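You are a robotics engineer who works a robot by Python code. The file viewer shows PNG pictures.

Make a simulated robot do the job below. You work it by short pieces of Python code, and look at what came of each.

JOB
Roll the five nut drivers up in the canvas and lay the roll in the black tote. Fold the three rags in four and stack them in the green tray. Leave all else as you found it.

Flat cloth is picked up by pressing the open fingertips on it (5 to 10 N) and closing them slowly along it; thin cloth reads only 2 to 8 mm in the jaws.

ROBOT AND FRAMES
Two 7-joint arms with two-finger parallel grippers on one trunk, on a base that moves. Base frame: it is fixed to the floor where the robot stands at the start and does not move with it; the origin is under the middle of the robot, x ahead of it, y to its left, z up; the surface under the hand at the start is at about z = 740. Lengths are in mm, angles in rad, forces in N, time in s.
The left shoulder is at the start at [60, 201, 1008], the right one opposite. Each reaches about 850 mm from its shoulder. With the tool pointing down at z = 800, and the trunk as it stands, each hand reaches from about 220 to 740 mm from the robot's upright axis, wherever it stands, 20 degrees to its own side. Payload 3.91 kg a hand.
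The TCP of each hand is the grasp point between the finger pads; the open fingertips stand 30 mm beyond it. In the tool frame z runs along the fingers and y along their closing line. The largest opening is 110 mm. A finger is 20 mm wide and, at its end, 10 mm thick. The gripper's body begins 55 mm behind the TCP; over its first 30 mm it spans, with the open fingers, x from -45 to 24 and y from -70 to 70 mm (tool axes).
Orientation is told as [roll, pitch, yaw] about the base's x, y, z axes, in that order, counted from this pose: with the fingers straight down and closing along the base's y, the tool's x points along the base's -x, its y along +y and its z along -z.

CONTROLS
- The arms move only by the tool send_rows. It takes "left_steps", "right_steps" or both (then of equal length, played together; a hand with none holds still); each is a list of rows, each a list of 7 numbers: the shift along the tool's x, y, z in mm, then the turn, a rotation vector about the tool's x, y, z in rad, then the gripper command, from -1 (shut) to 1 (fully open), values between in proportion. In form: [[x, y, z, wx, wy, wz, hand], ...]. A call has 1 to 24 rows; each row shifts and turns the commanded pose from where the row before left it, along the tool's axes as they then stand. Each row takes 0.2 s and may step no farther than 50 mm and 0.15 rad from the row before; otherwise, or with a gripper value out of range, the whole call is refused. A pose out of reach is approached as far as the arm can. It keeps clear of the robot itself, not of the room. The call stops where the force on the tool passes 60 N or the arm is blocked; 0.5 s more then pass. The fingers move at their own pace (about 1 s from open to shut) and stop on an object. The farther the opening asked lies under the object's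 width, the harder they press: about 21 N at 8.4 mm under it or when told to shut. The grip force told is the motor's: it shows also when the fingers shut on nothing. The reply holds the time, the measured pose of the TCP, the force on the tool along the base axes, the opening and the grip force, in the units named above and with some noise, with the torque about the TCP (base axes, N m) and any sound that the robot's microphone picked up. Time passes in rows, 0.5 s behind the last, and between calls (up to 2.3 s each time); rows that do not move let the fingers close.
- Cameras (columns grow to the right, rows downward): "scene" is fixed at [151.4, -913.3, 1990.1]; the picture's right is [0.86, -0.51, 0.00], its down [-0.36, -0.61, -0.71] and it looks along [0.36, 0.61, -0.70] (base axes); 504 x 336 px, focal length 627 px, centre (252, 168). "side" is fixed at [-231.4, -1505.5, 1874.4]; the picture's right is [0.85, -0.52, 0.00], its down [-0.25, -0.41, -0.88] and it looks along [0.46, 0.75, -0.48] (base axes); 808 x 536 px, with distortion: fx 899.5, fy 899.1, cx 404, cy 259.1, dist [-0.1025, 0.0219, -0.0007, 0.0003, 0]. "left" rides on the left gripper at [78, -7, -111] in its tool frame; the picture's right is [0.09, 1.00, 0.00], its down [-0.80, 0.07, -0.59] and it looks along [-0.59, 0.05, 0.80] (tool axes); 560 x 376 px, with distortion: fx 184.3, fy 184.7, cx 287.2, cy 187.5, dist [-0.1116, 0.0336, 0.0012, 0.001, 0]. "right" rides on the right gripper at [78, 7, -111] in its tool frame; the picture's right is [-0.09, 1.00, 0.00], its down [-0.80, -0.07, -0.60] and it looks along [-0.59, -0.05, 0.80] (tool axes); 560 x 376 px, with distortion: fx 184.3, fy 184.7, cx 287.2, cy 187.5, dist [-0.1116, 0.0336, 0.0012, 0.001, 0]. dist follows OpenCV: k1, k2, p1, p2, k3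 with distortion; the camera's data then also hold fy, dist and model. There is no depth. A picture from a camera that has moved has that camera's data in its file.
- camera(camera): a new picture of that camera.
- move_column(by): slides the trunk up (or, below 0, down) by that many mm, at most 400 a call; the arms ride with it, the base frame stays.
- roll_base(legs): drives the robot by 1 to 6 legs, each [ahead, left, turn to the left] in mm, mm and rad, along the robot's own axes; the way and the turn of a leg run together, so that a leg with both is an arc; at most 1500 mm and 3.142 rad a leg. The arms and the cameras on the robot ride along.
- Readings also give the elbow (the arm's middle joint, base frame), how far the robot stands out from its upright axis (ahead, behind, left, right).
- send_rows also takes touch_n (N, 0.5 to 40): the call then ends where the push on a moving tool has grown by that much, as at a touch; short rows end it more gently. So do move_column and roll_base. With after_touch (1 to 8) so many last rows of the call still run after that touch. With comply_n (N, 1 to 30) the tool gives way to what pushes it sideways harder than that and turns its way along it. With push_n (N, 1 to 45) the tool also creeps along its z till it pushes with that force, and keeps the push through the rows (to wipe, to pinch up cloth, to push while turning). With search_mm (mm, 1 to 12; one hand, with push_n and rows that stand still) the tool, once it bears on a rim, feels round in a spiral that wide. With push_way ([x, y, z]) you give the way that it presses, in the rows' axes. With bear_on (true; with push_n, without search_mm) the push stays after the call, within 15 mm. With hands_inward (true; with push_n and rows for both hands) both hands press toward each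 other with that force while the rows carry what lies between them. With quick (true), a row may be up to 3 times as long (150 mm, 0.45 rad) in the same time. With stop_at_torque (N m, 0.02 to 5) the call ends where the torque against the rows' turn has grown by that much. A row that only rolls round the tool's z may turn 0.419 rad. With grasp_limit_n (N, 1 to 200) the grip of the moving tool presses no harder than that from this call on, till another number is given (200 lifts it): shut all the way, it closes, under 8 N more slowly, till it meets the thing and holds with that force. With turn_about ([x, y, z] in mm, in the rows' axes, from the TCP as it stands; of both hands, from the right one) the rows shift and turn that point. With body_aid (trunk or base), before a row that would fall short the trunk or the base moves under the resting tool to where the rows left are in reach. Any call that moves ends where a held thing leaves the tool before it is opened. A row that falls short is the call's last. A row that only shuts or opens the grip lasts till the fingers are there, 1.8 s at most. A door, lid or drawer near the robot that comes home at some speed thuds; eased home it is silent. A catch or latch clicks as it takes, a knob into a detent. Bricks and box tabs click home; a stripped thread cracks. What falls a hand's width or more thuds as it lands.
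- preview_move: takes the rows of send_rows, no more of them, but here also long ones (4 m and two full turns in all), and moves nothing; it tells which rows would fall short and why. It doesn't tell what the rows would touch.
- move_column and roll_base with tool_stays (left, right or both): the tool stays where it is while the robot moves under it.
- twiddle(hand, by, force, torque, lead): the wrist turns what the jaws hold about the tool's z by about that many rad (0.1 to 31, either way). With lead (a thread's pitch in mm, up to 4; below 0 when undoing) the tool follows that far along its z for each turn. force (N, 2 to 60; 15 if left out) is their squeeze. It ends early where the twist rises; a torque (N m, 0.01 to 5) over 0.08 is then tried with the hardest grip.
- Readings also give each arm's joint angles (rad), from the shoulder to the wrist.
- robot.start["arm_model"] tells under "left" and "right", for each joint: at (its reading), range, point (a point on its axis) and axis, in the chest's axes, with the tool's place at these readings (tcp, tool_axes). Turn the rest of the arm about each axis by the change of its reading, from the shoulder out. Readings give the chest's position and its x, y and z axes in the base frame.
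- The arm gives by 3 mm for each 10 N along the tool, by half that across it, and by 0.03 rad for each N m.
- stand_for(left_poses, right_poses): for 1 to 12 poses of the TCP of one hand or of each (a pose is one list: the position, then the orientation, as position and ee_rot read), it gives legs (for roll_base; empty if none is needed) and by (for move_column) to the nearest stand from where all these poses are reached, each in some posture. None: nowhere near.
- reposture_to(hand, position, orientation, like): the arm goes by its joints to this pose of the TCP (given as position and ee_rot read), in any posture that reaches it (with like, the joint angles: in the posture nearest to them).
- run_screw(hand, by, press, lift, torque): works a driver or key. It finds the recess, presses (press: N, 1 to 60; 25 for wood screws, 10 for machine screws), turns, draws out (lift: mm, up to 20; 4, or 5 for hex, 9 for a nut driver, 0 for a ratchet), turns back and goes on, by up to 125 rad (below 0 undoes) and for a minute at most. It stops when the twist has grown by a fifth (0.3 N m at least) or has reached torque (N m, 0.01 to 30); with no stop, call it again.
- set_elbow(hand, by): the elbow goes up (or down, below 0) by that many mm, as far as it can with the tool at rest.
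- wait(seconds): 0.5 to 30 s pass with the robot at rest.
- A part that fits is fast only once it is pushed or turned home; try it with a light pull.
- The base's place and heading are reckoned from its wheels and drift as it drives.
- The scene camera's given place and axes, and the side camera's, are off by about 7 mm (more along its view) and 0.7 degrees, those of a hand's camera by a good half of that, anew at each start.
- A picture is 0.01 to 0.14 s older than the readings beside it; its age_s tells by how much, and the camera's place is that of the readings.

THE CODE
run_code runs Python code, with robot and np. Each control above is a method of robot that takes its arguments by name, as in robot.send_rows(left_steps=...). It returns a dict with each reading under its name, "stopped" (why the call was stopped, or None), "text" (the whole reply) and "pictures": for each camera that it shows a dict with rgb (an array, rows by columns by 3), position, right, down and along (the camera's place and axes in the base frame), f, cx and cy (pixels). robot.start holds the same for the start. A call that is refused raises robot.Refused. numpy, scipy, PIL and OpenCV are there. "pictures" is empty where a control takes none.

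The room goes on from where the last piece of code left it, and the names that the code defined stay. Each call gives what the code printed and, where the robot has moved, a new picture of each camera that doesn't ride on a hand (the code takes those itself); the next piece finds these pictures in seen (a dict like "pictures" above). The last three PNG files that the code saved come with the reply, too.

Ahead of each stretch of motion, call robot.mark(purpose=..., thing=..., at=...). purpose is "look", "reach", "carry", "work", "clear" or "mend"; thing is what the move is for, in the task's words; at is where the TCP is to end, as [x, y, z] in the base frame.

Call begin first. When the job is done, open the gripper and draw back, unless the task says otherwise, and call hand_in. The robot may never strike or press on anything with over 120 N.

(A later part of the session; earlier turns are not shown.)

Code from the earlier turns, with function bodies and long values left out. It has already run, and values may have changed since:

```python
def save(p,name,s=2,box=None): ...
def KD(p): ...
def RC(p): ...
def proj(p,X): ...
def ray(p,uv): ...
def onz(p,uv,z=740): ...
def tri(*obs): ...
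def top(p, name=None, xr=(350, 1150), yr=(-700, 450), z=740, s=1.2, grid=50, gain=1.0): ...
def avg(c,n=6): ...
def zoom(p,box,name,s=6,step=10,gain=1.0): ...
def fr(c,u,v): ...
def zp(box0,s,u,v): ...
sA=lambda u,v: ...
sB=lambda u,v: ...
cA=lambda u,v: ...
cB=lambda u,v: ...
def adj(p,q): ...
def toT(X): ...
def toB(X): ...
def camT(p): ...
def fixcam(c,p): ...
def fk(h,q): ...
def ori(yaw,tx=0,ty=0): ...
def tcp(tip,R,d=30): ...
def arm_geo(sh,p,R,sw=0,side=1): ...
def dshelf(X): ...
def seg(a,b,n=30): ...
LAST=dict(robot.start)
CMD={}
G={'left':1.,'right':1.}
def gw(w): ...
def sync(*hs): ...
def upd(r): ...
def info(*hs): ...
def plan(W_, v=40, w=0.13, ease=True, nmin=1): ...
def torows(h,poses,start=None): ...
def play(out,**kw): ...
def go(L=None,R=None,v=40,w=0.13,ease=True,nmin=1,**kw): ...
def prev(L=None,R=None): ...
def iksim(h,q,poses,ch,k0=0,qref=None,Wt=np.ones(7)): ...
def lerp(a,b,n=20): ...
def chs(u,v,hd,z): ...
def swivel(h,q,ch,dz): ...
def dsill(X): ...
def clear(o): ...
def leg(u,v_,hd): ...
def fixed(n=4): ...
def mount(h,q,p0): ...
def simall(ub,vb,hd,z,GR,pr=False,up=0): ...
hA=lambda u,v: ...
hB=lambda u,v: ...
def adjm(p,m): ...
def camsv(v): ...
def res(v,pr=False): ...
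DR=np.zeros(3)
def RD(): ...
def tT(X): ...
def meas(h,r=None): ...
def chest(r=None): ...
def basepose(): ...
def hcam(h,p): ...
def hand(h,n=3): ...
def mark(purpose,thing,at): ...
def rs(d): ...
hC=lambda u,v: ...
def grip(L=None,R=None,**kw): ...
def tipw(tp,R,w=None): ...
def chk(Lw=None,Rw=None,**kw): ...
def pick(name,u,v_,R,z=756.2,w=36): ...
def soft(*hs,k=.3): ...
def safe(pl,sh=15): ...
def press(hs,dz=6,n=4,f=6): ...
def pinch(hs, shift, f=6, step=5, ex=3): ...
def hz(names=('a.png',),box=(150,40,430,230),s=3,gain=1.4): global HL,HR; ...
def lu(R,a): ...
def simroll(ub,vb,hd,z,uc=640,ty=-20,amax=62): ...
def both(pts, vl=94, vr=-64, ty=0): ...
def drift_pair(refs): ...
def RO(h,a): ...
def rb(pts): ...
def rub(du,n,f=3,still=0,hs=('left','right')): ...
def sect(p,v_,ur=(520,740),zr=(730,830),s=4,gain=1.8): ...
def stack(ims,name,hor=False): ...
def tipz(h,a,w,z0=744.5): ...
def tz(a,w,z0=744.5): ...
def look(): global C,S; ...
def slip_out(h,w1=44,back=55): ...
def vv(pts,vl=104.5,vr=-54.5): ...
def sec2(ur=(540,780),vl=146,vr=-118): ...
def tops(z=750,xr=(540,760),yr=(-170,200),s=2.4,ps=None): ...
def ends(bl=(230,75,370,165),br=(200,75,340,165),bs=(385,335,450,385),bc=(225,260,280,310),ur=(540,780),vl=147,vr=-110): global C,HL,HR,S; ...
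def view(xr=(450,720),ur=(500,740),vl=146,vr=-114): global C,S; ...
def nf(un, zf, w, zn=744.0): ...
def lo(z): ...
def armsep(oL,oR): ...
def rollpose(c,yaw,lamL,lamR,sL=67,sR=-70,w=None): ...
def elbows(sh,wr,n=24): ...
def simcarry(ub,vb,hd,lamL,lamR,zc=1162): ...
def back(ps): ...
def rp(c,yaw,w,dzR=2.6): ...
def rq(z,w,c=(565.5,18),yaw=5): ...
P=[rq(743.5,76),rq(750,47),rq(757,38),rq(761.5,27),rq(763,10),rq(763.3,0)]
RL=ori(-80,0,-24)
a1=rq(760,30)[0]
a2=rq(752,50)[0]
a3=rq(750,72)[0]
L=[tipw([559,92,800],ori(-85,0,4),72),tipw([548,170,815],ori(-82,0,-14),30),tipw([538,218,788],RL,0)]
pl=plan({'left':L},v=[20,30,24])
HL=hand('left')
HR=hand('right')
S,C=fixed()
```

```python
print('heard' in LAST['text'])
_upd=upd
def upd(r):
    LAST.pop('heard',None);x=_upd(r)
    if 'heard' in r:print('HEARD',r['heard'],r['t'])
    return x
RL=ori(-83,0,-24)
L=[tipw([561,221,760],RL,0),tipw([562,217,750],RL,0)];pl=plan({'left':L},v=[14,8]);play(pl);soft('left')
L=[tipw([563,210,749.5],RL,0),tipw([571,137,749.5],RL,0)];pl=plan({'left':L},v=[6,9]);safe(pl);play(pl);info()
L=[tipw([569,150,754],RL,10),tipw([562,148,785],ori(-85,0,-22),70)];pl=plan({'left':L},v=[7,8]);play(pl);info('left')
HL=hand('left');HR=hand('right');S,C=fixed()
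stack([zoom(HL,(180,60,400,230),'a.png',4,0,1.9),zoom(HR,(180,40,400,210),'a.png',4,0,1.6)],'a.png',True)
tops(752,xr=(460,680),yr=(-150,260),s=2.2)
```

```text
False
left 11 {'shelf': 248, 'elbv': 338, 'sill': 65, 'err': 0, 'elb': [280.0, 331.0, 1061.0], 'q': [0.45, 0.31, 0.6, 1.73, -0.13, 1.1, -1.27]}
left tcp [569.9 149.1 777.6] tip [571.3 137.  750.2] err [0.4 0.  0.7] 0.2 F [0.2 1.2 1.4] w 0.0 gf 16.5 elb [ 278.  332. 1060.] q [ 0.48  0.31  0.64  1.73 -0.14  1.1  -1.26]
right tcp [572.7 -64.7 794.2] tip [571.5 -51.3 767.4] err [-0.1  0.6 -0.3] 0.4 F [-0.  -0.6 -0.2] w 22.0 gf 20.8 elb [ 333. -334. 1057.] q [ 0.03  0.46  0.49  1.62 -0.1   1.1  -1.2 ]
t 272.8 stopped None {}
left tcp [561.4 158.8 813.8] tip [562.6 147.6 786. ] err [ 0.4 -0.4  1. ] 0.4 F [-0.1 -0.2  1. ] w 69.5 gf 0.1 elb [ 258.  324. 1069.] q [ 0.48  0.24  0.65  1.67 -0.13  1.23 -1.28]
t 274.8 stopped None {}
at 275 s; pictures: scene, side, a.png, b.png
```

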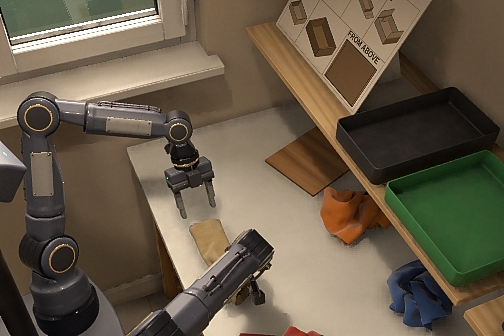

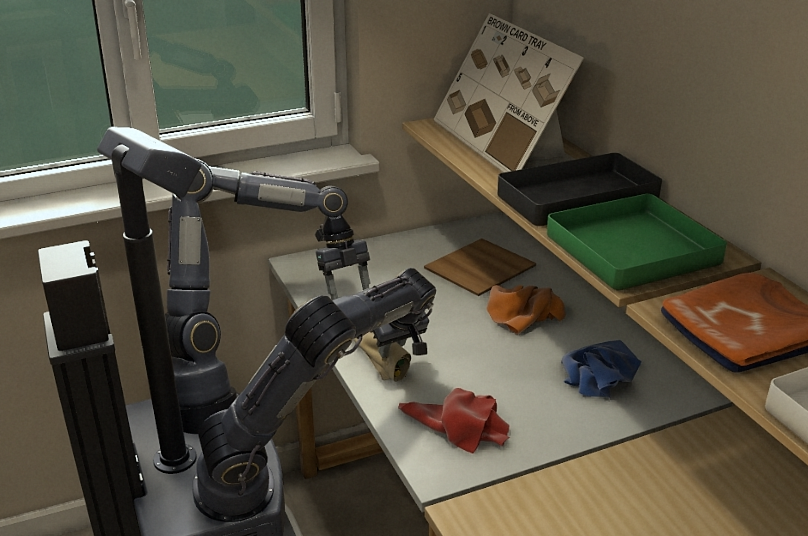

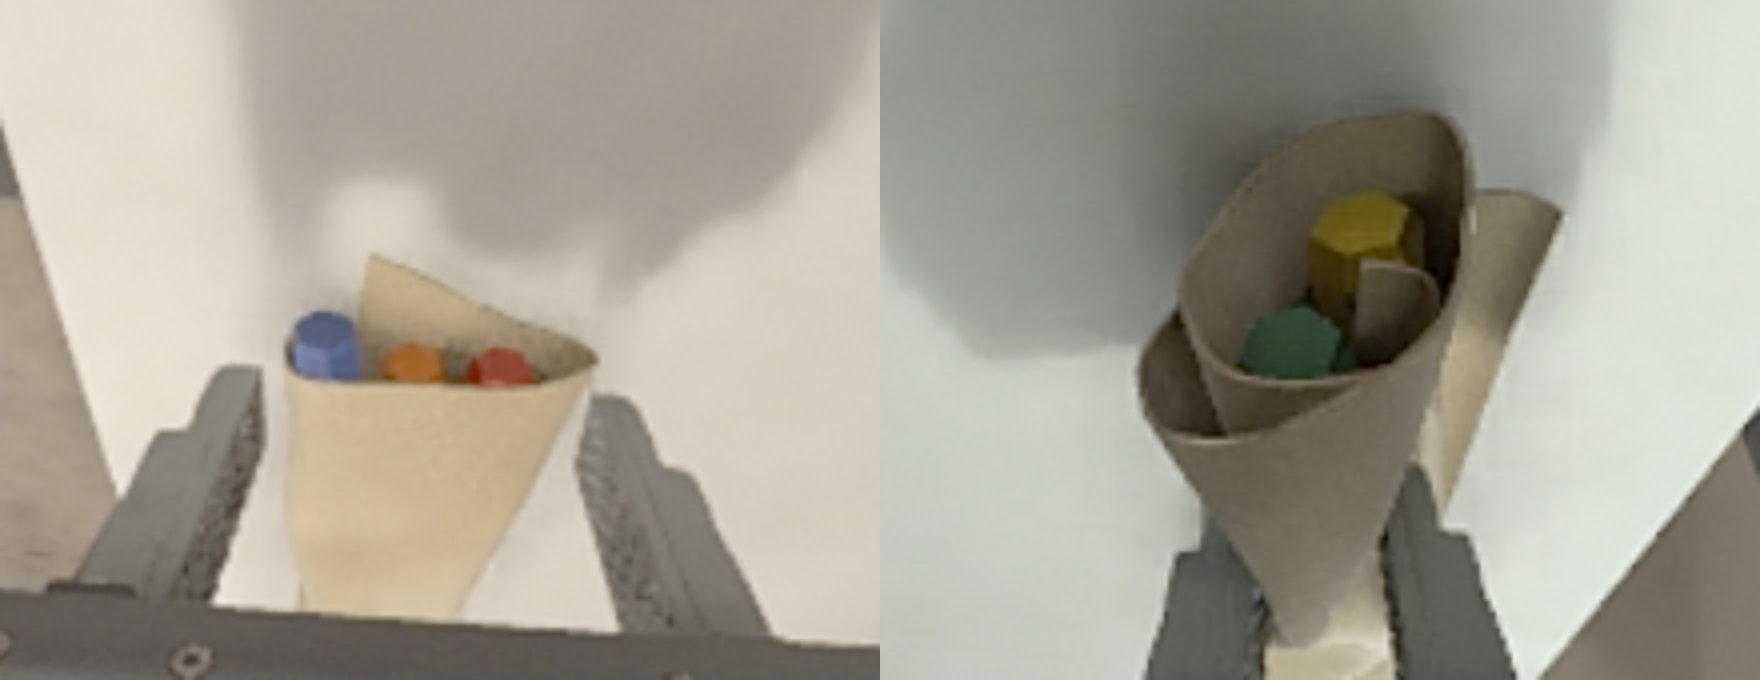

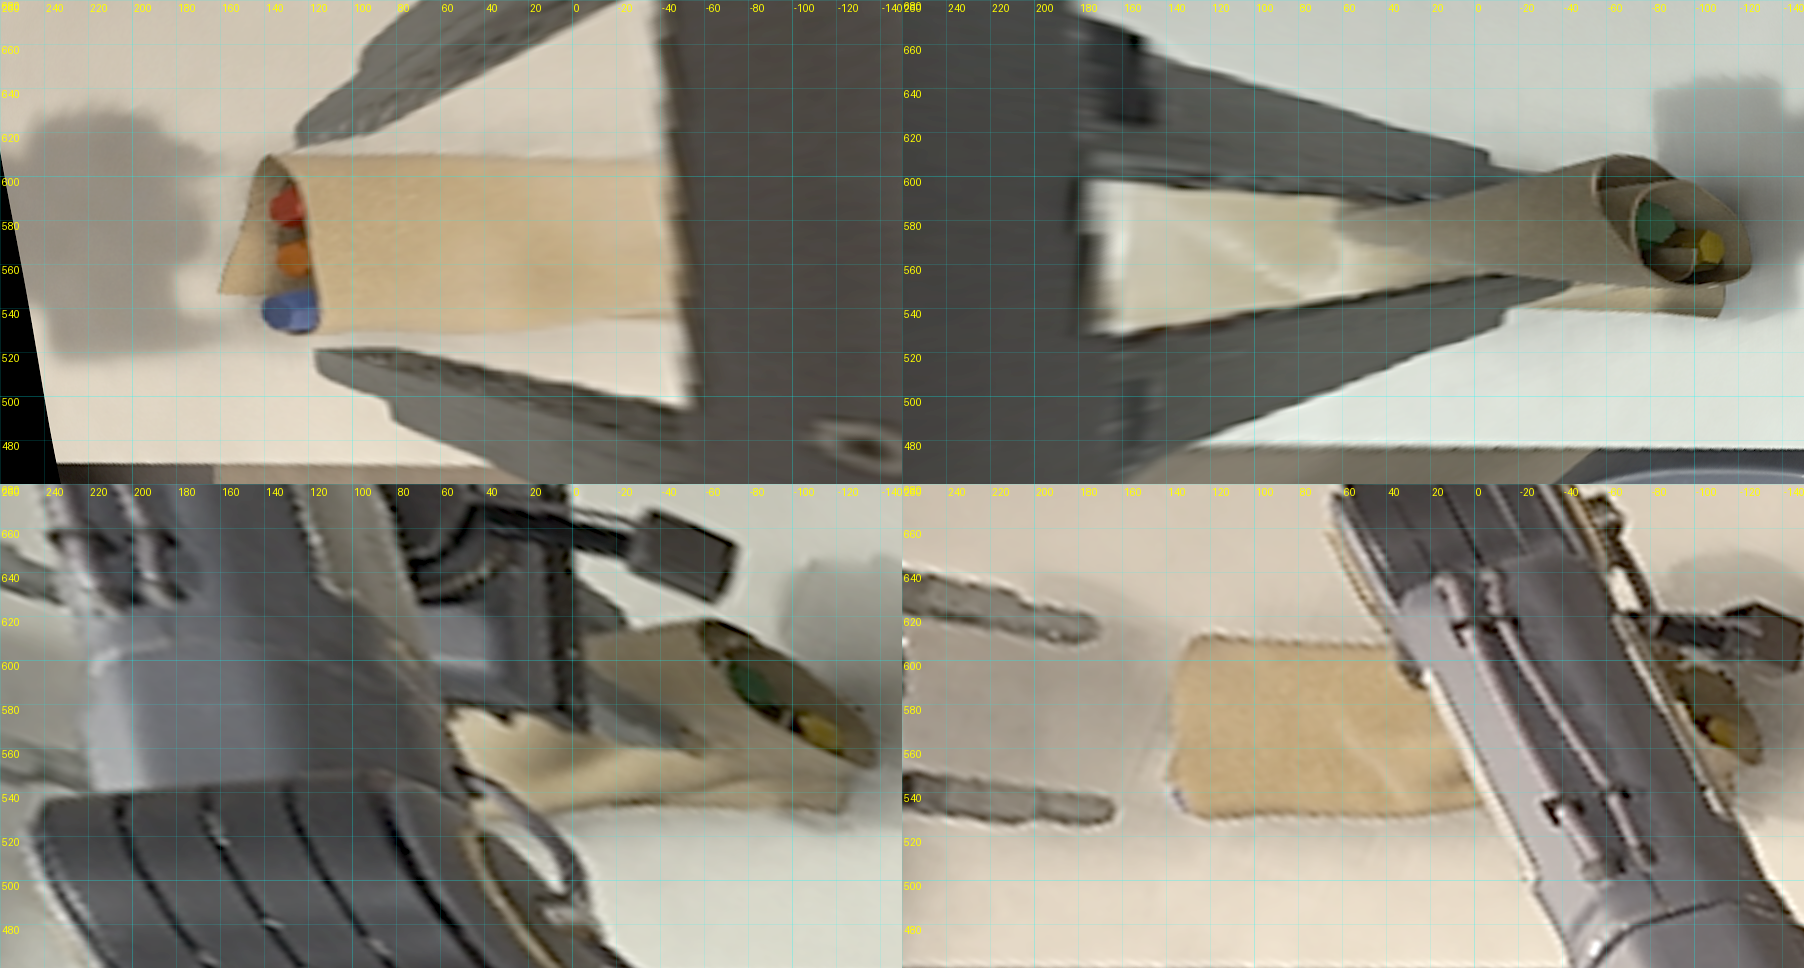

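```python
mark('reach','roll',[569,80,794])
def rl(z,w): return tipw([569,85,z+1.7],ori(-89,0,10),w)
L=[tipw([566,110,792],ori(-87,0,-6),88),rl(772,96),rl(743,94)];pl=plan({'left':L},v=[16,16,10]);safe(pl);play(pl);info('left')
L=[rl(743.5,78),rl(751,50),rl(759,40),rl(763,29),rl(764,0)]
pl=plan({'left':L},v=[.3,1.9,3,2,.3],ease=False);pl={h:pl[h]+[pl[h][-1]]*2 for h in pl};print(len(pl['left']));play(pl,grasp_limit_n=8);info()
HL=hand('left');HR=hand('right');S,C=fixed()
stack([zoom(HL,(180,20,400,230),'a.png',4,0,1.9),zoom(HR,(180,20,400,230),'a.png',4,0,1.6)],'a.png',True)
tops(752,xr=(460,680),yr=(-150,260),s=2.2)
```

```text
left 10 {'shelf': 229, 'elbv': 324, 'sill': 79, 'err': 0, 'elb': [363.0, 266.0, 1048.0], 'q': [-0.06, 0.55, 0.58, 1.6, -0.71, 1.47, -0.71]}
left tcp [569.4  79.8 774.8] tip [569.3  85.  745.3] err [0.3 0.  0.6] 0.0 F [ 0.1  0.3 -0.1] w 94.6 gf 0.0 elb [ 360.  265. 1050.] q [-0.07  0.54  0.56  1.6  -0.7   1.47 -0.71]
t 277.0 stopped None {}
16
left tcp [569.4  79.7 795.9] tip [569.2  84.9 766.4] err [ 0.3 -0.1  0.7] 0.2 F [-0.1 -0.4  0. ] w 26.8 gf 7.2 elb [ 354.  264. 1054.] q [-0.08  0.52  0.57  1.56 -0.68  1.52 -0.74]
right tcp [572.9 -64.9 794.3] tip [571.9 -51.4 767.6] err [ 0.2  0.4 -0.2] 0.3 F [0.7 0.1 0.1] w 21.8 gf 20.9 elb [ 333. -334. 1058.] q [ 0.03  0.46  0.49  1.62 -0.09  1.1  -1.2 ]
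t 282.9 stopped None {}
at 283 s; pictures: scene, side, a.png, b.png
```

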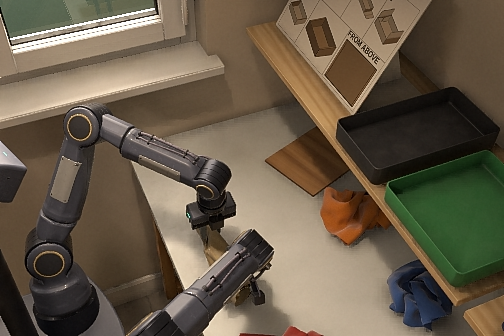

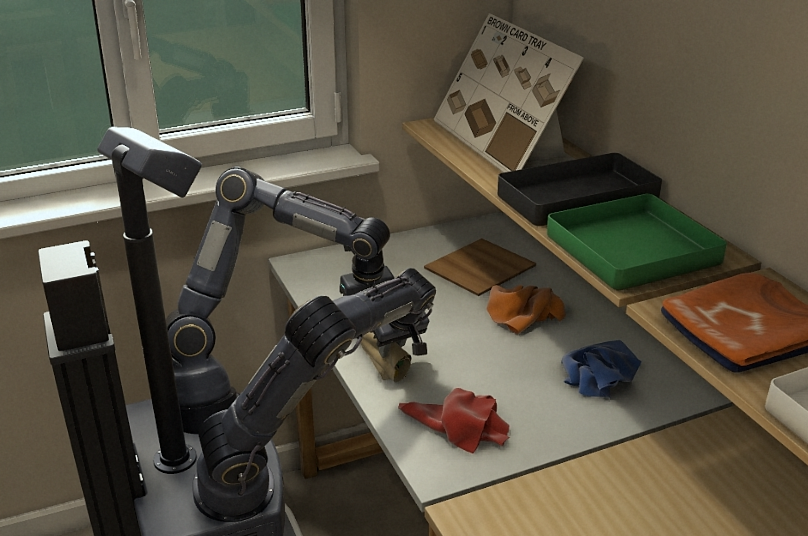

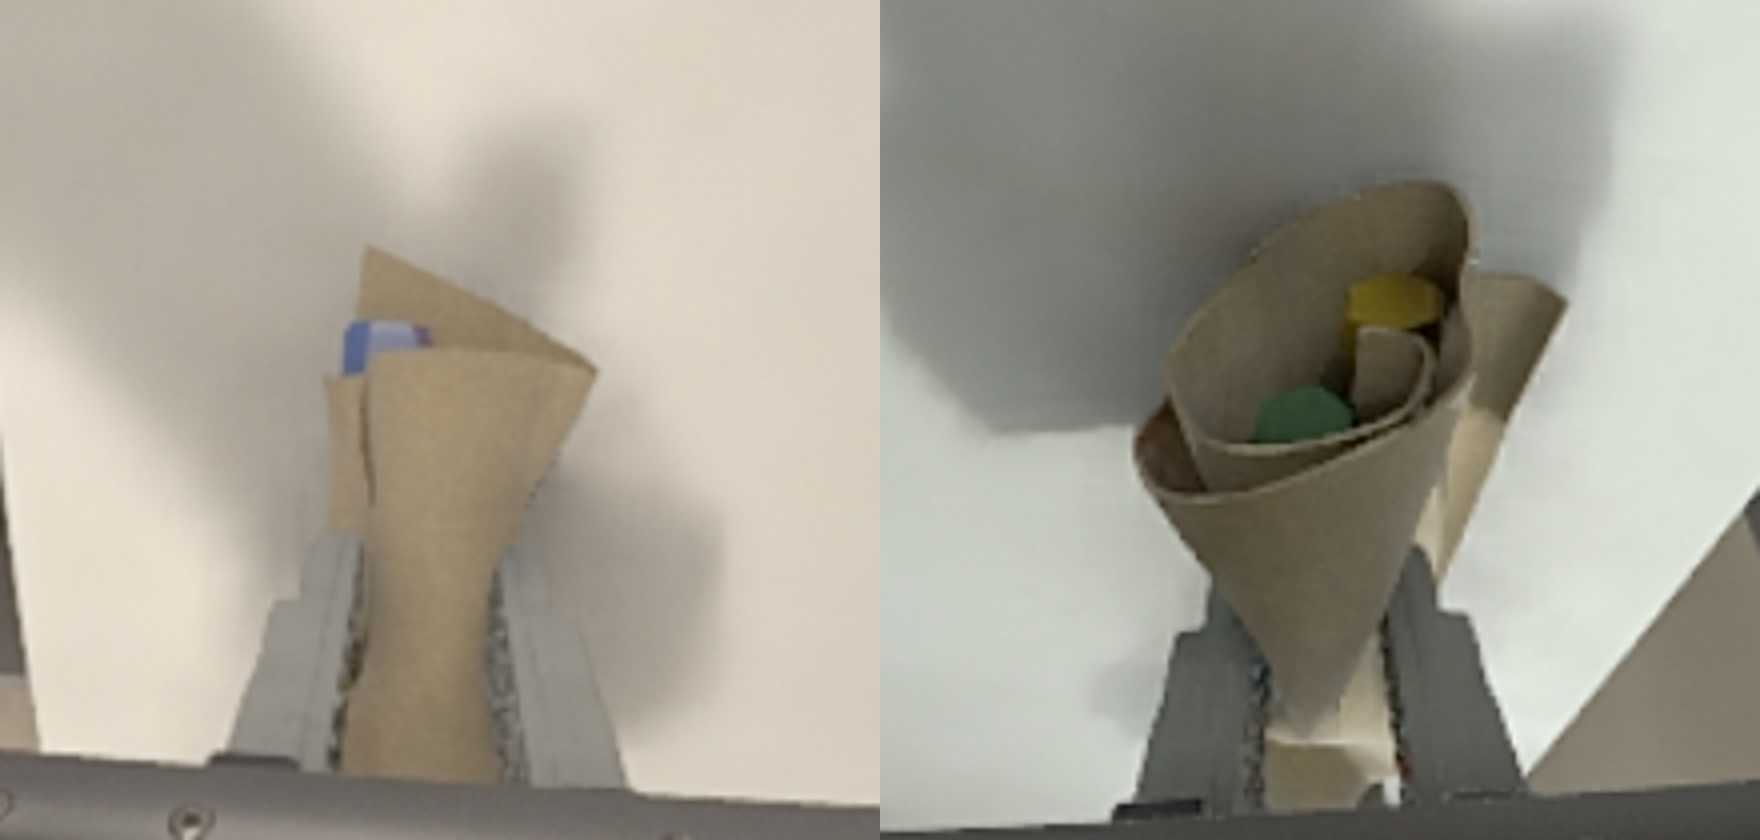

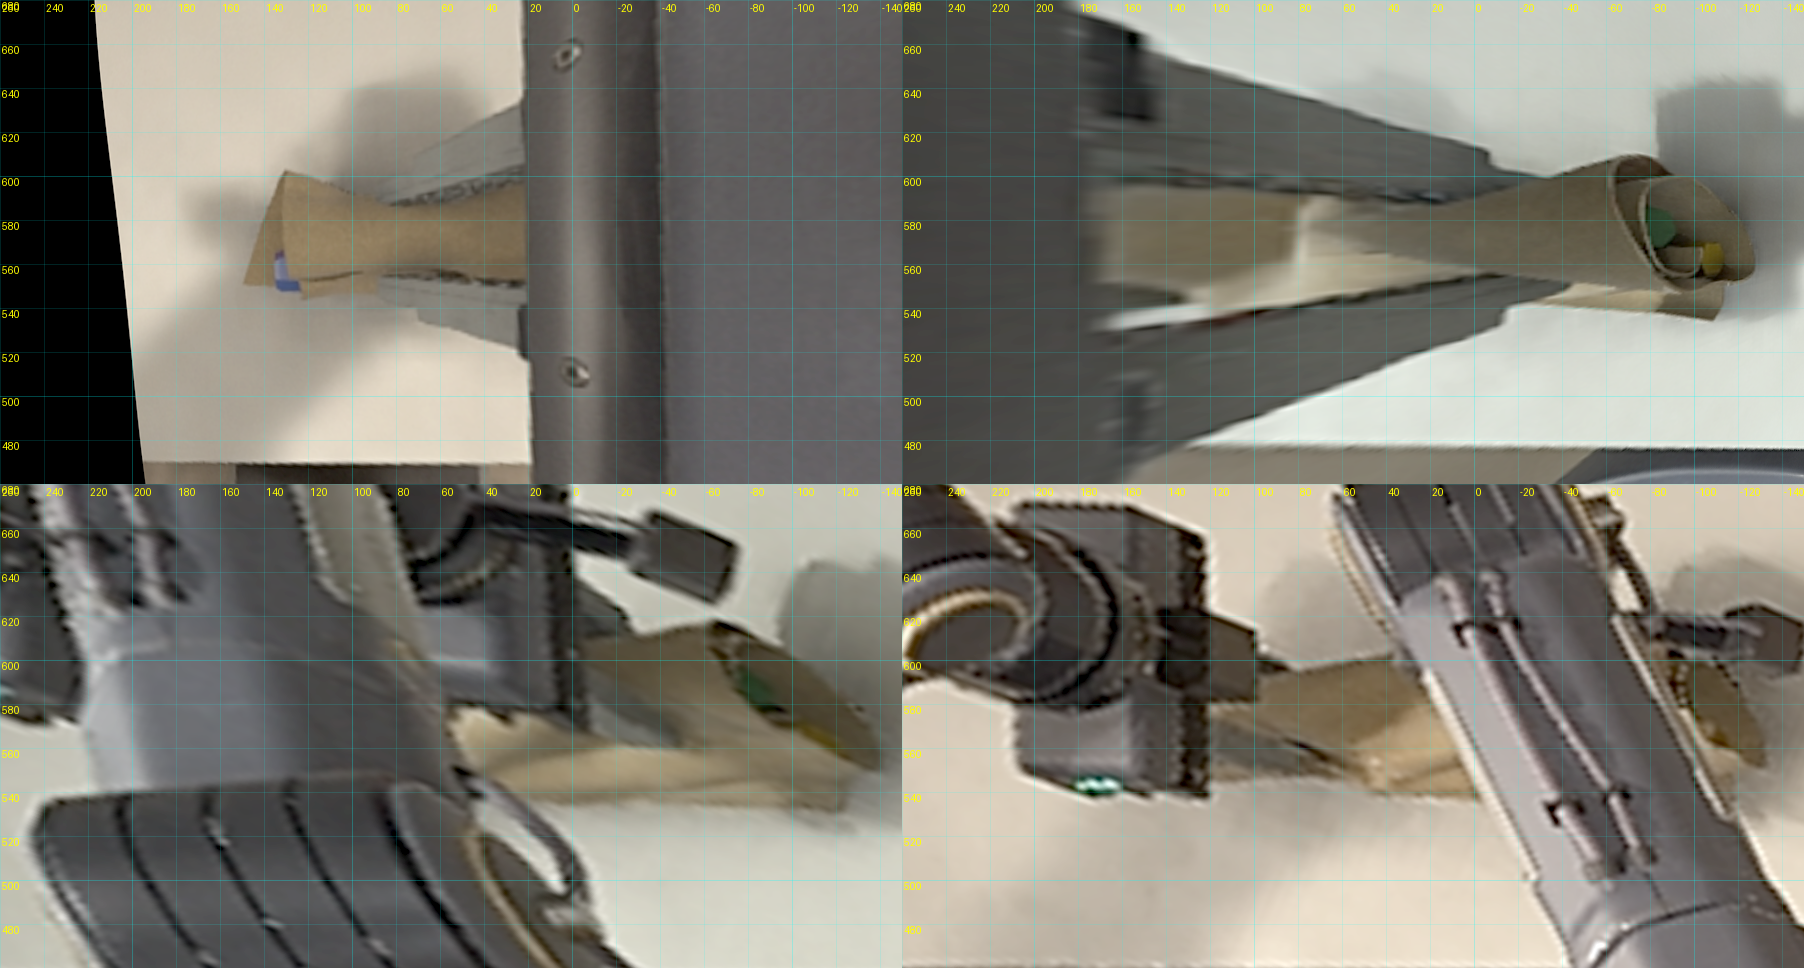

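```python
grip(L=0,R=0,grasp_limit_n=15);print(LAST['left_width'],LAST['right_width'],LAST['left_finger_force'])
G['left']=G['right']=-1.
mark('carry','roll',[570,18,830])
def up(d): return [(CMD['left'][0]+d,CMD['left'][1])],[(CMD['right'][0]+d,CMD['right'][1])]
L,R=up(np.array([0,0,36.]));pl=plan({'left':L,'right':R},v=7);pl={h:pl[h]+[pl[h][-1]]*2 for h in pl};play(pl);info();print(LAST['left_mean force'],LAST['right_mean force'])
HL=hand('left');HR=hand('right');S,C=fixed()
stack([zoom(HL,(180,20,400,230),'a.png',4,0,1.9),zoom(HR,(180,20,400,230),'a.png',4,0,1.6)],'a.png',True)
stack([zoom(S,(340,290,440,400),'c.png',8,0,1.6),zoom(C,(170,190,270,320),'c.png',7,0,1.4)],'c.png',True)
```

```text
26.2 22.2 10.8
left tcp [569.   79.8 831.2] tip [568.9  84.9 801.6] err [-0.1 -0.  -0. ] 0.3 F [-0.1  0.2 -1.8] w 25.7 gf 12.7 elb [ 347.  265. 1058.] q [-0.09  0.5   0.61  1.48 -0.67  1.62 -0.76]
right tcp [572.3 -65.2 830.3] tip [571.2 -51.7 803.5] err [-0.5  0.1 -0.2] 0.3 F [ 0.7 -0.1 -0.7] w 22.2 gf 13.1 elb [ 322. -332. 1063.] q [ 0.01  0.42  0.5   1.55 -0.08  1.2  -1.18]
t 286.0 stopped None {}
[-0.04, 0.21, -1.89] [0.53, -0.16, -0.65]
at 286 s; pictures: scene, side, a.png, c.png
```

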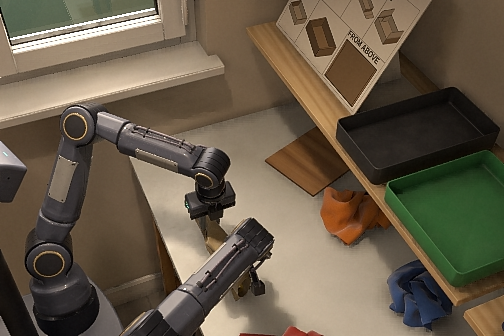

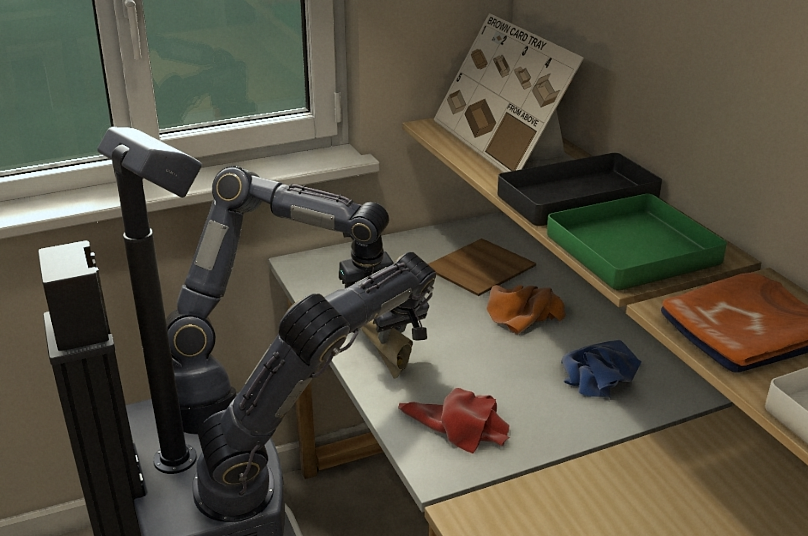

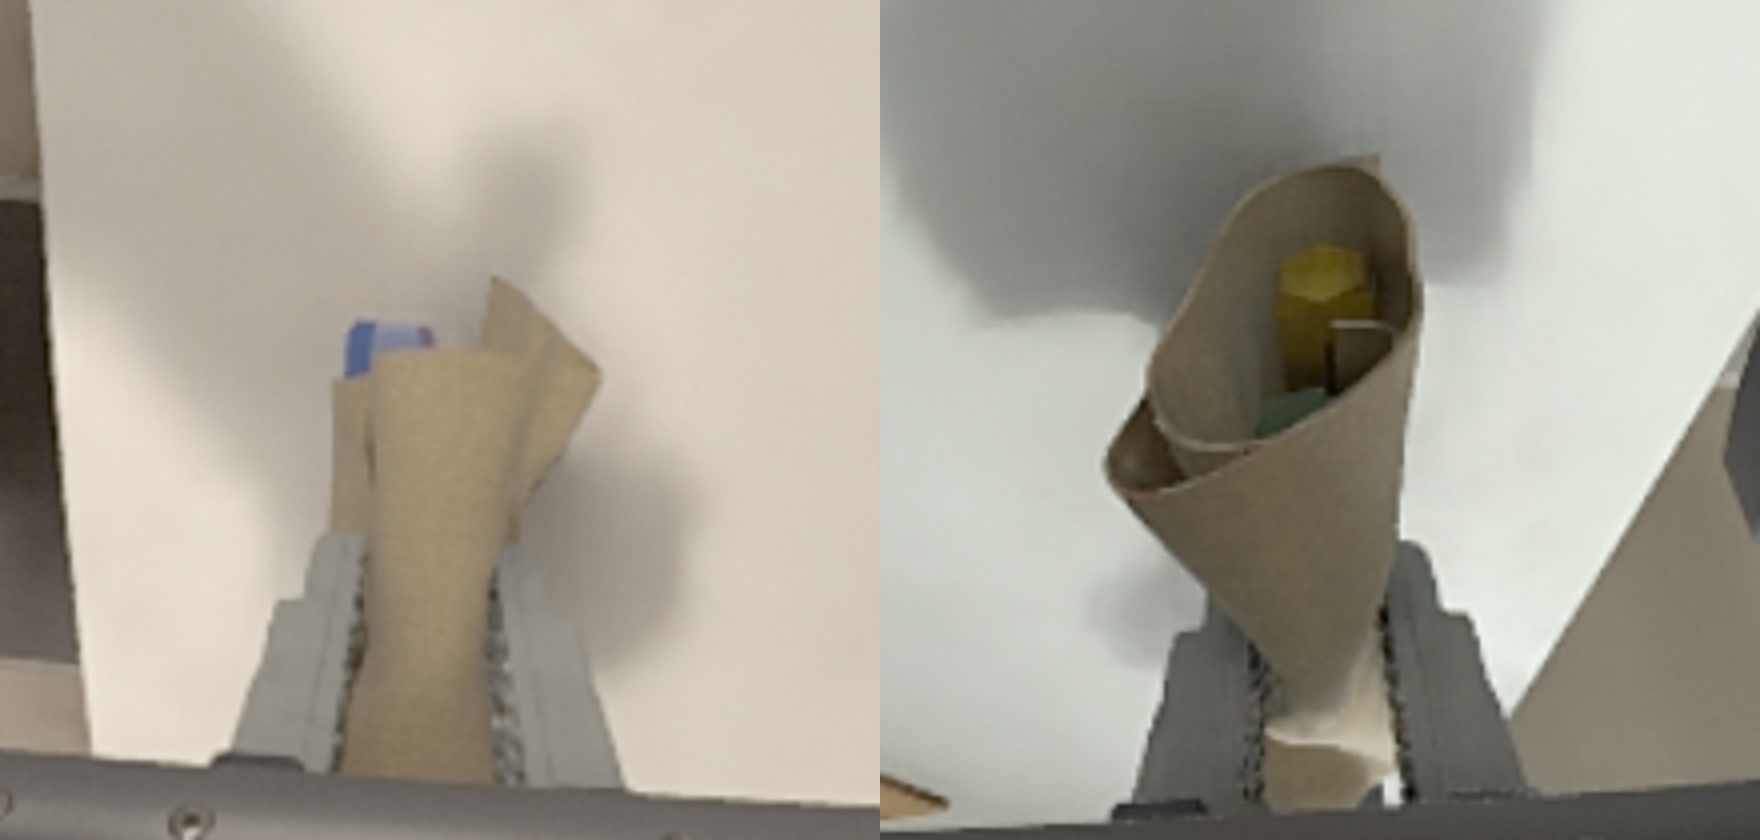

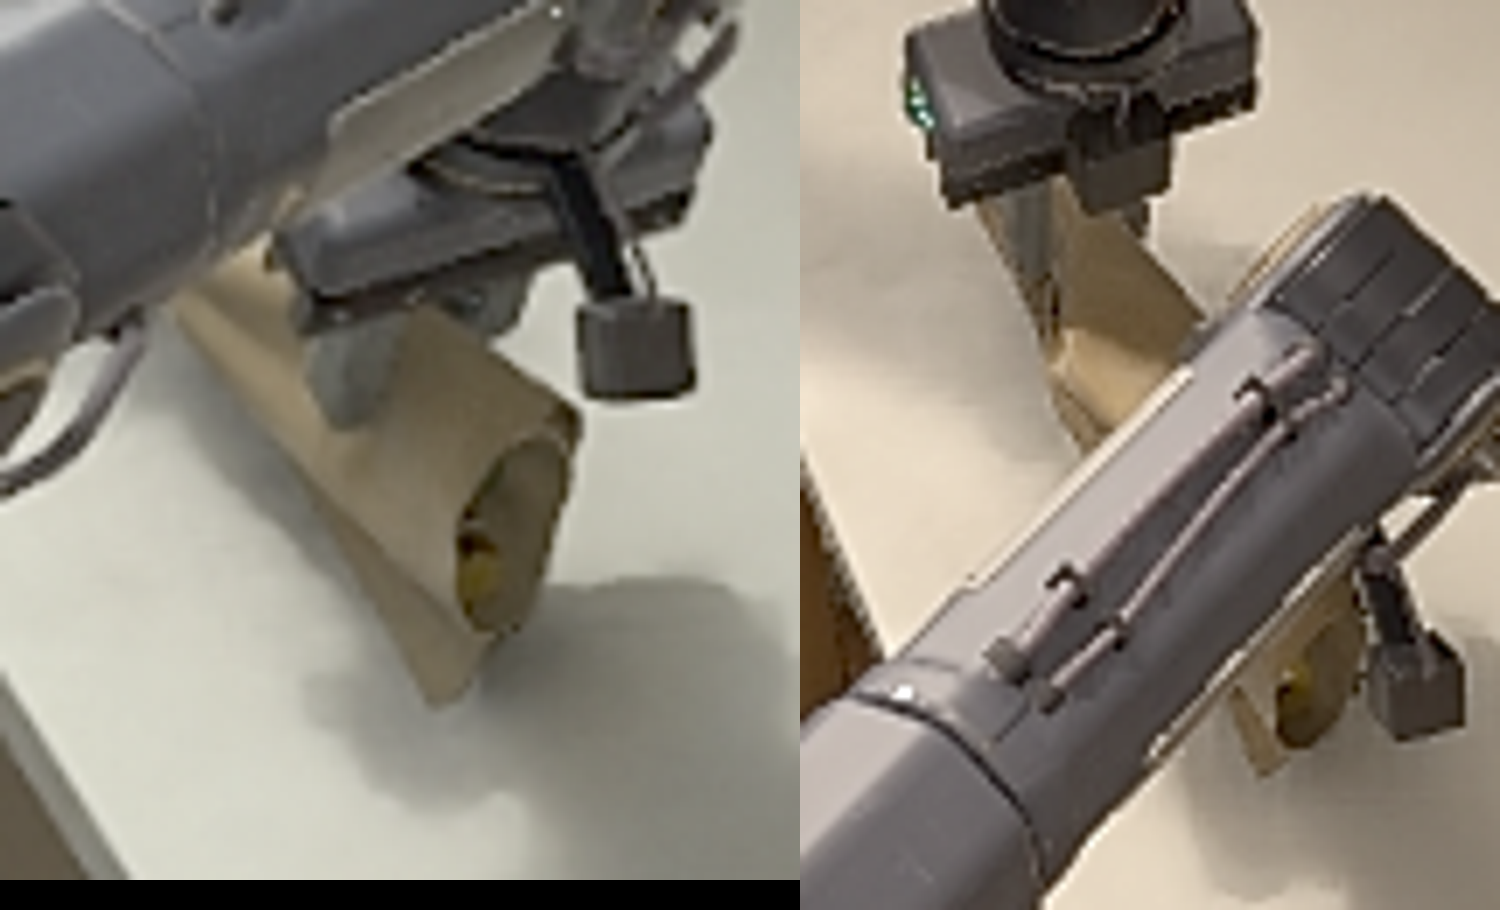

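```python
mark('carry','roll',[765,-165,1203])
r=upd(robot.move_column(by=371));print(r['stopped']);sync();info()
lg=leg(368,40,-33);print(lg)
r=upd(robot.roll_base(legs=[lg]));print(r['stopped']);sync();info();print(basepose(),chest()[0])
HL=hand('left');HR=hand('right');S,C=fixed()
stack([zoom(HL,(0,0,560,300),'a.png',2,0,1.9),zoom(HR,(0,0,560,300),'a.png',2,0,1.6)],'a.png',False)
```

```text
None
left tcp [ 569.9   79.6 1201.6] tip [ 569.8   84.7 1172. ] err [0. 0. 0.] 0.0 F [ 0.1  0.6 -1.2] w 25.5 gf 11.1 elb [ 348.  265. 1428.] q [-0.08  0.5   0.62  1.48 -0.68  1.62 -0.76]
right tcp [ 573.   -65.1 1200.7] tip [ 571.9  -51.6 1173.9] err [0. 0. 0.] 0.0 F [ 0.4  0.1 -0.7] w 22.2 gf 13.5 elb [ 323. -333. 1434.] q [ 0.01  0.42  0.5   1.55 -0.08  1.2  -1.17]
t 291.2 stopped None {}
[216.46720936933875, 130.29519676775874, -0.5718657013705479]
None
left tcp [ 794.3 -112.9 1202.3] tip [ 797.  -108.6 1172.7] err [0. 0. 0.] 0.0 F [ 0.7 -0.2 -1.9] w 25.5 gf 11.3 elb [ 708.  163. 1428.] q [-0.08  0.5   0.62  1.48 -0.68  1.62 -0.76]
right tcp [ 718.7 -236.6 1201.5] tip [ 725.1 -224.6 1174.8] err [0. 0. 0.] 0.0 F [ 0.  -0.1 -0.5] w 22.2 gf 13.3 elb [ 364. -329. 1434.] q [ 0.01  0.42  0.5   1.55 -0.08  1.2  -1.18]
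t 300.6 stopped None {}
(np.float64(365.8693076883966), np.float64(41.541844076325255), np.float64(-32.950398965148906)) [ 366.89810545   38.24615368 1144.8       ]
at 301 s; pictures: scene, side, a.png
```

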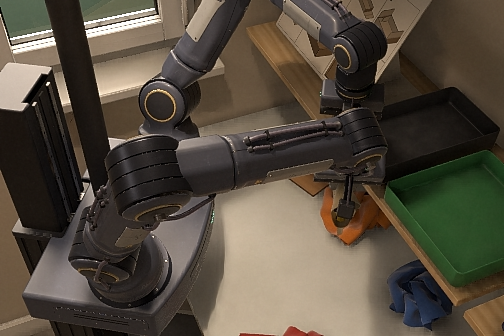

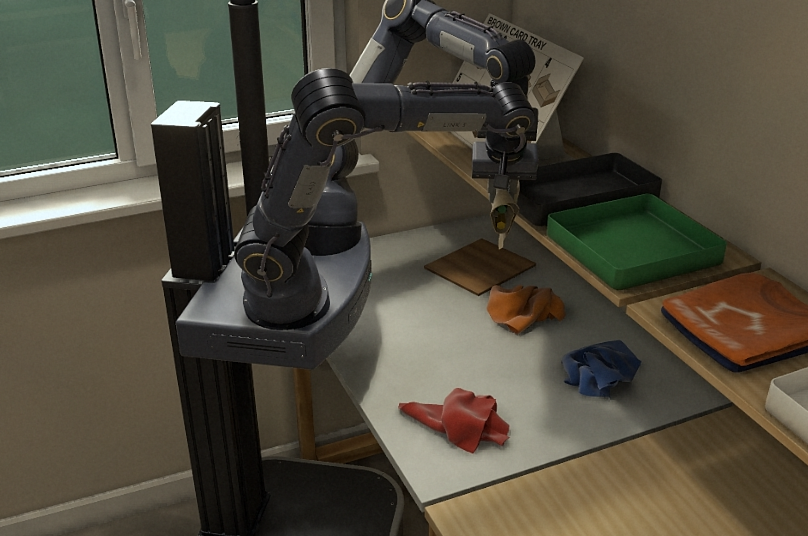

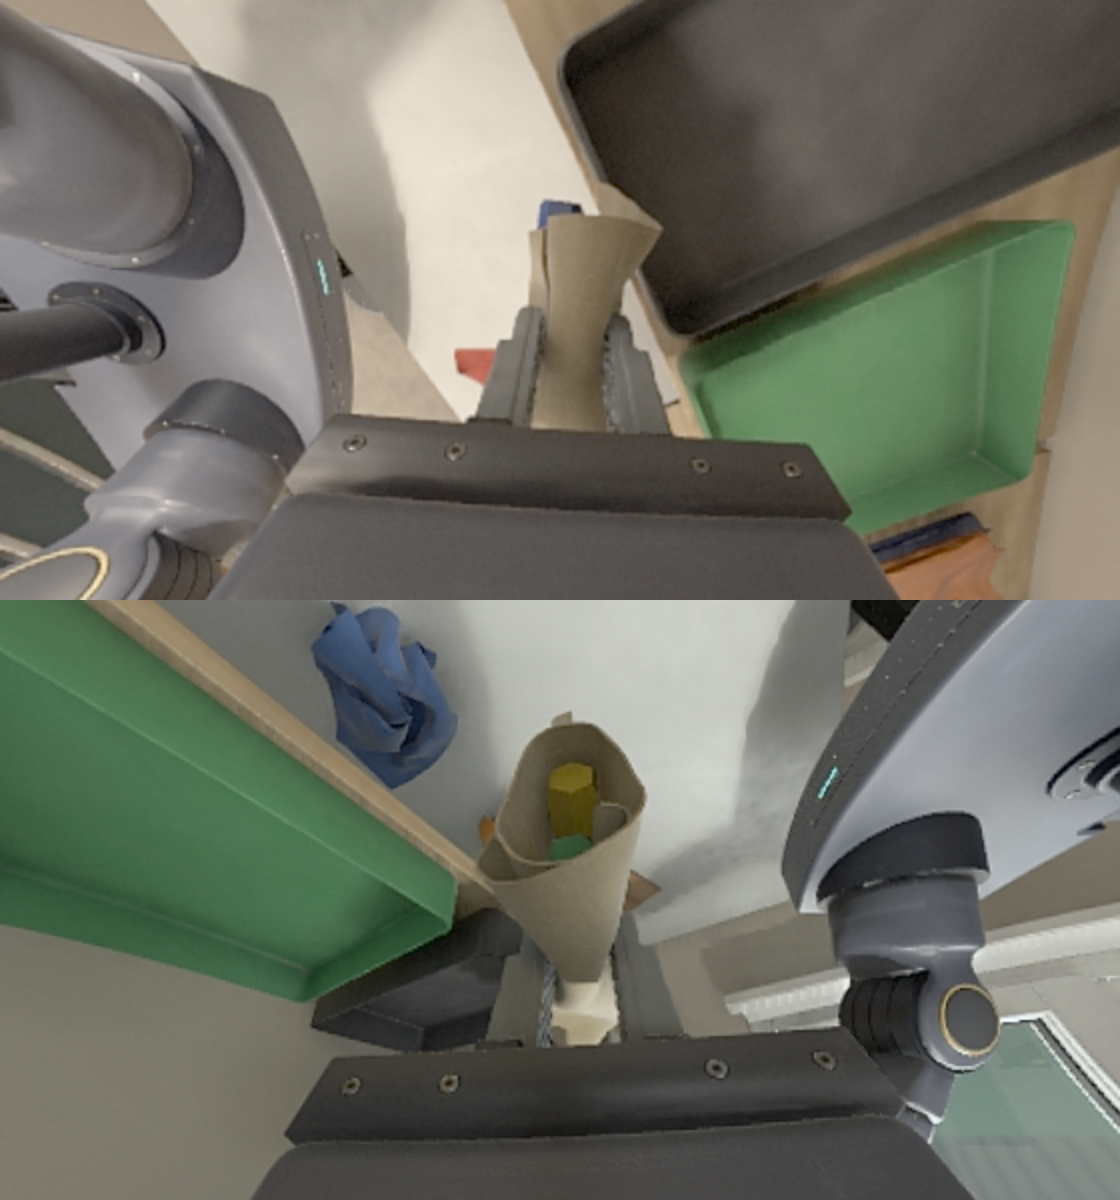

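```python
import inspect
print(DR)
S,C=fixed(); HL=hand('left'); HR=hand('right')
from PIL import Image
stack([HL['rgb'],HR['rgb']],'a.png',True)
Image.fromarray(S['rgb']).save('s.png')
```

```text
[ 8.87978857e-01  1.55872758e+00 -1.24731644e-03]
at 301 s; pictures: a.png, s.png
```

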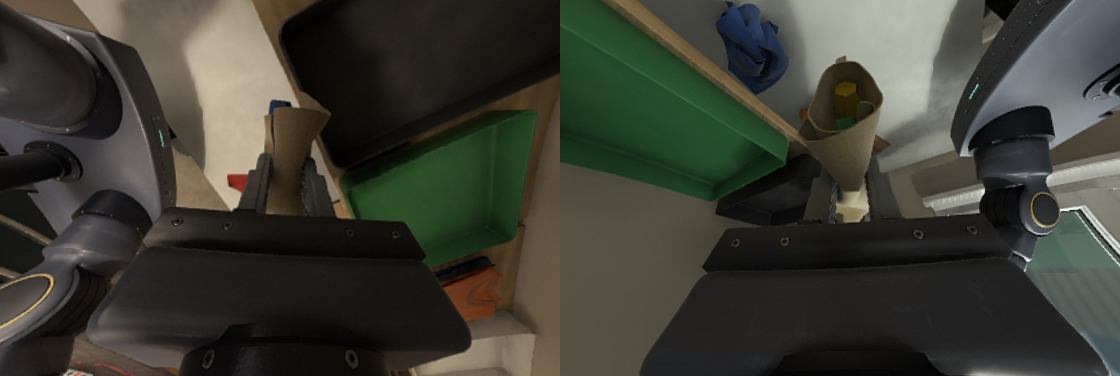

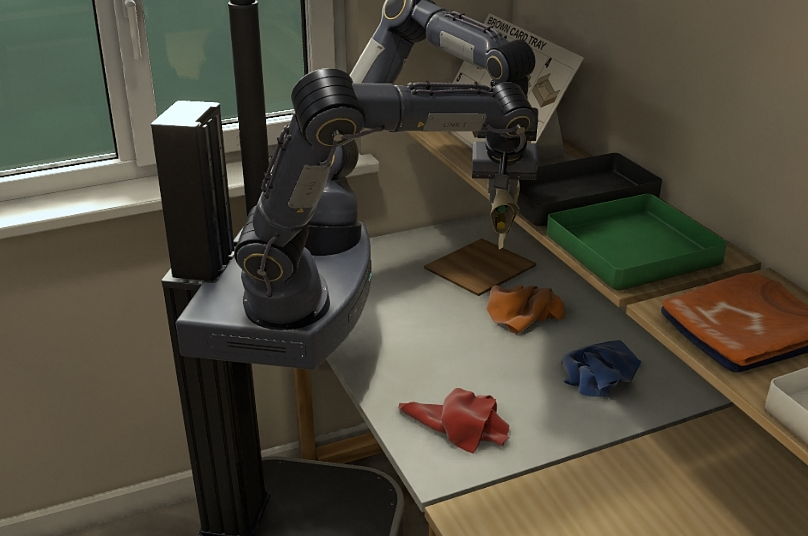

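```python
zoom(S,(450,150,570,270),'a.png',7)
tops(1111,(800,1180),(-260,60),1.6)
Image.fromarray(C['rgb']).resize((1008,672),Image.BICUBIC).save('s.png')
info()
```

```text
(p, box, name, s=6, step=10, gain=1.0)
left tcp [ 794.3 -112.9 1202.3] tip [ 797.  -108.6 1172.7] err [0. 0. 0.] 0.0 F [ 0.7 -0.2 -1.9] w 25.5 gf 11.3 elb [ 708.  163. 1428.] q [-0.08  0.5   0.62  1.48 -0.68  1.62 -0.76]
right tcp [ 718.7 -236.6 1201.5] tip [ 725.1 -224.6 1174.8] err [0. 0. 0.] 0.0 F [ 0.  -0.1 -0.5] w 22.2 gf 13.3 elb [ 364. -329. 1434.] q [ 0.01  0.42  0.5   1.55 -0.08  1.2  -1.18]
t 300.6 stopped None {}
at 301 s; pictures: a.png, b.png, s.png
```

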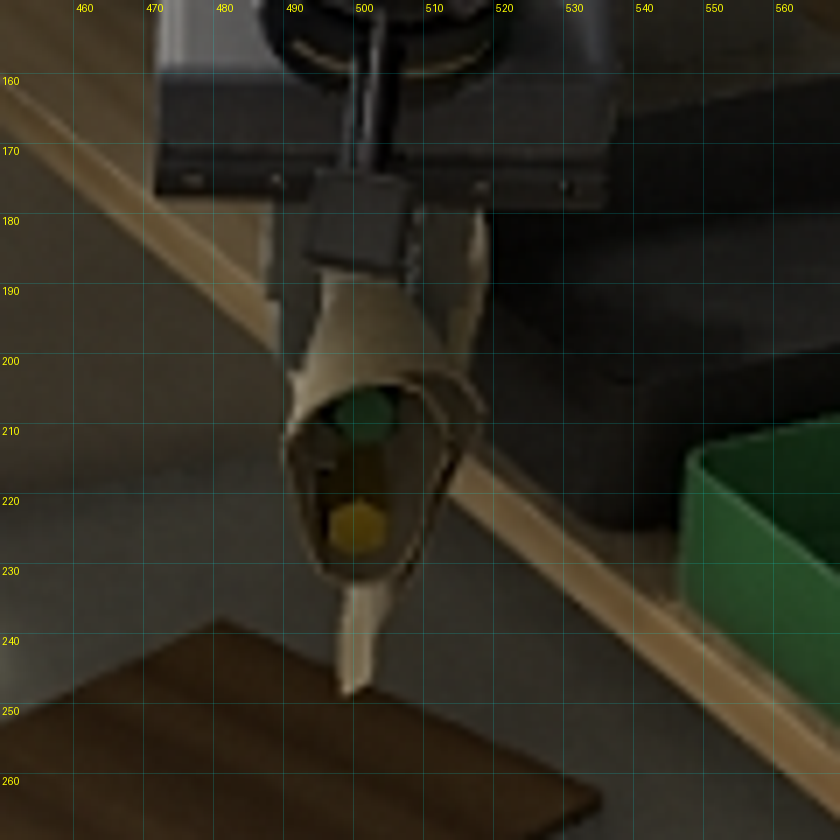

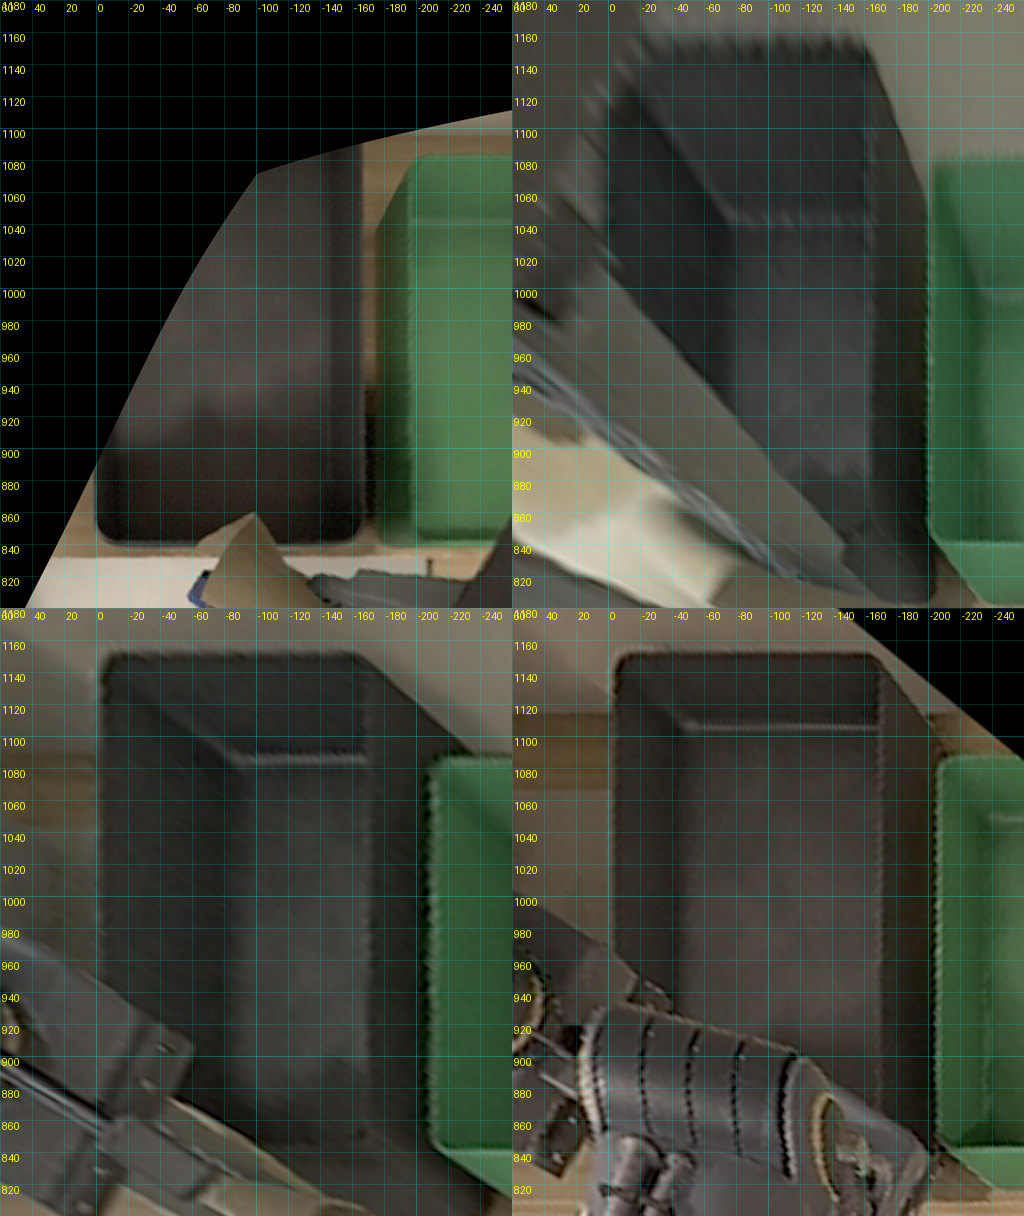

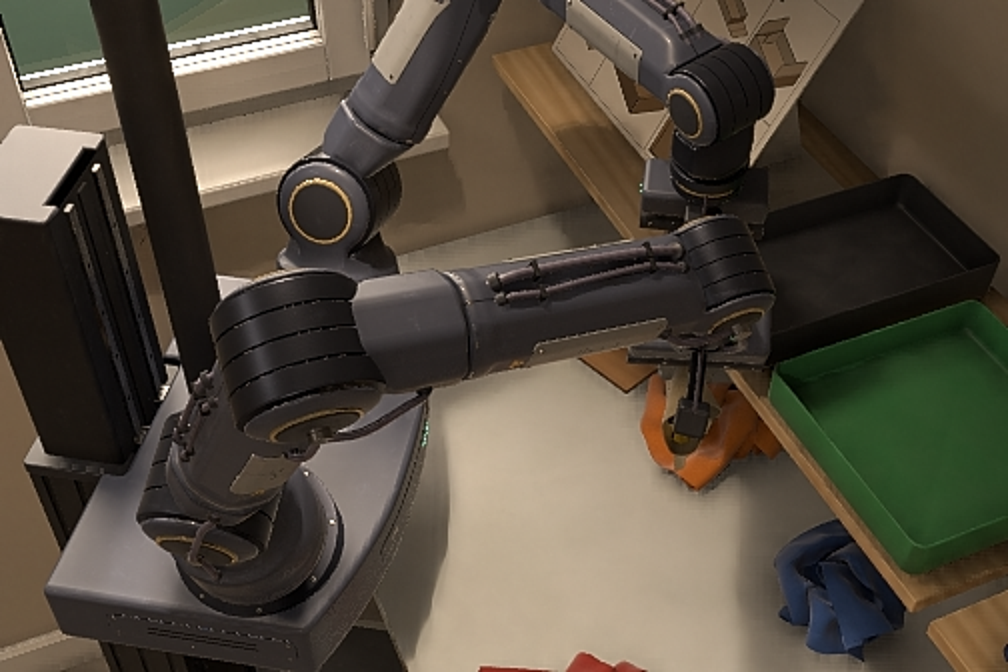

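```python
zoom(HR,(230,40,340,200),'a.png',6,10,1.4)
zoom(HL,(230,80,350,220),'b.png',6,10,1.4)
print(tri((S,(500,248)),(HR,(282,57))))
print(tri((S,(500,248)),(C,(340,234))))
print(tri((S,(500,232)),(HR,(284,62))))
print(basepose(),chest())
```

```text
(array([ 704.7, -270.5, 1096.6]), [1.8, 1.8])
(array([ 704.8, -275.7, 1099.2]), [0.9, 0.9])
(array([ 694.7, -284.8, 1138.3]), [1.7, 1.7])
(np.float64(365.8693076883966), np.float64(41.541844076325255), np.float64(-32.950398965148906)) (array([ 366.89810545,   38.24615368, 1144.8       ]), array([[ 8.40392656e-01,  5.41927701e-01,  1.55438960e-03],
       [-5.41927701e-01,  8.40392656e-01, -1.11079836e-03],
       [-1.90000000e-03,  1.00000000e-04,  1.00000000e+00]]))
at 301 s; pictures: a.png, b.png
```

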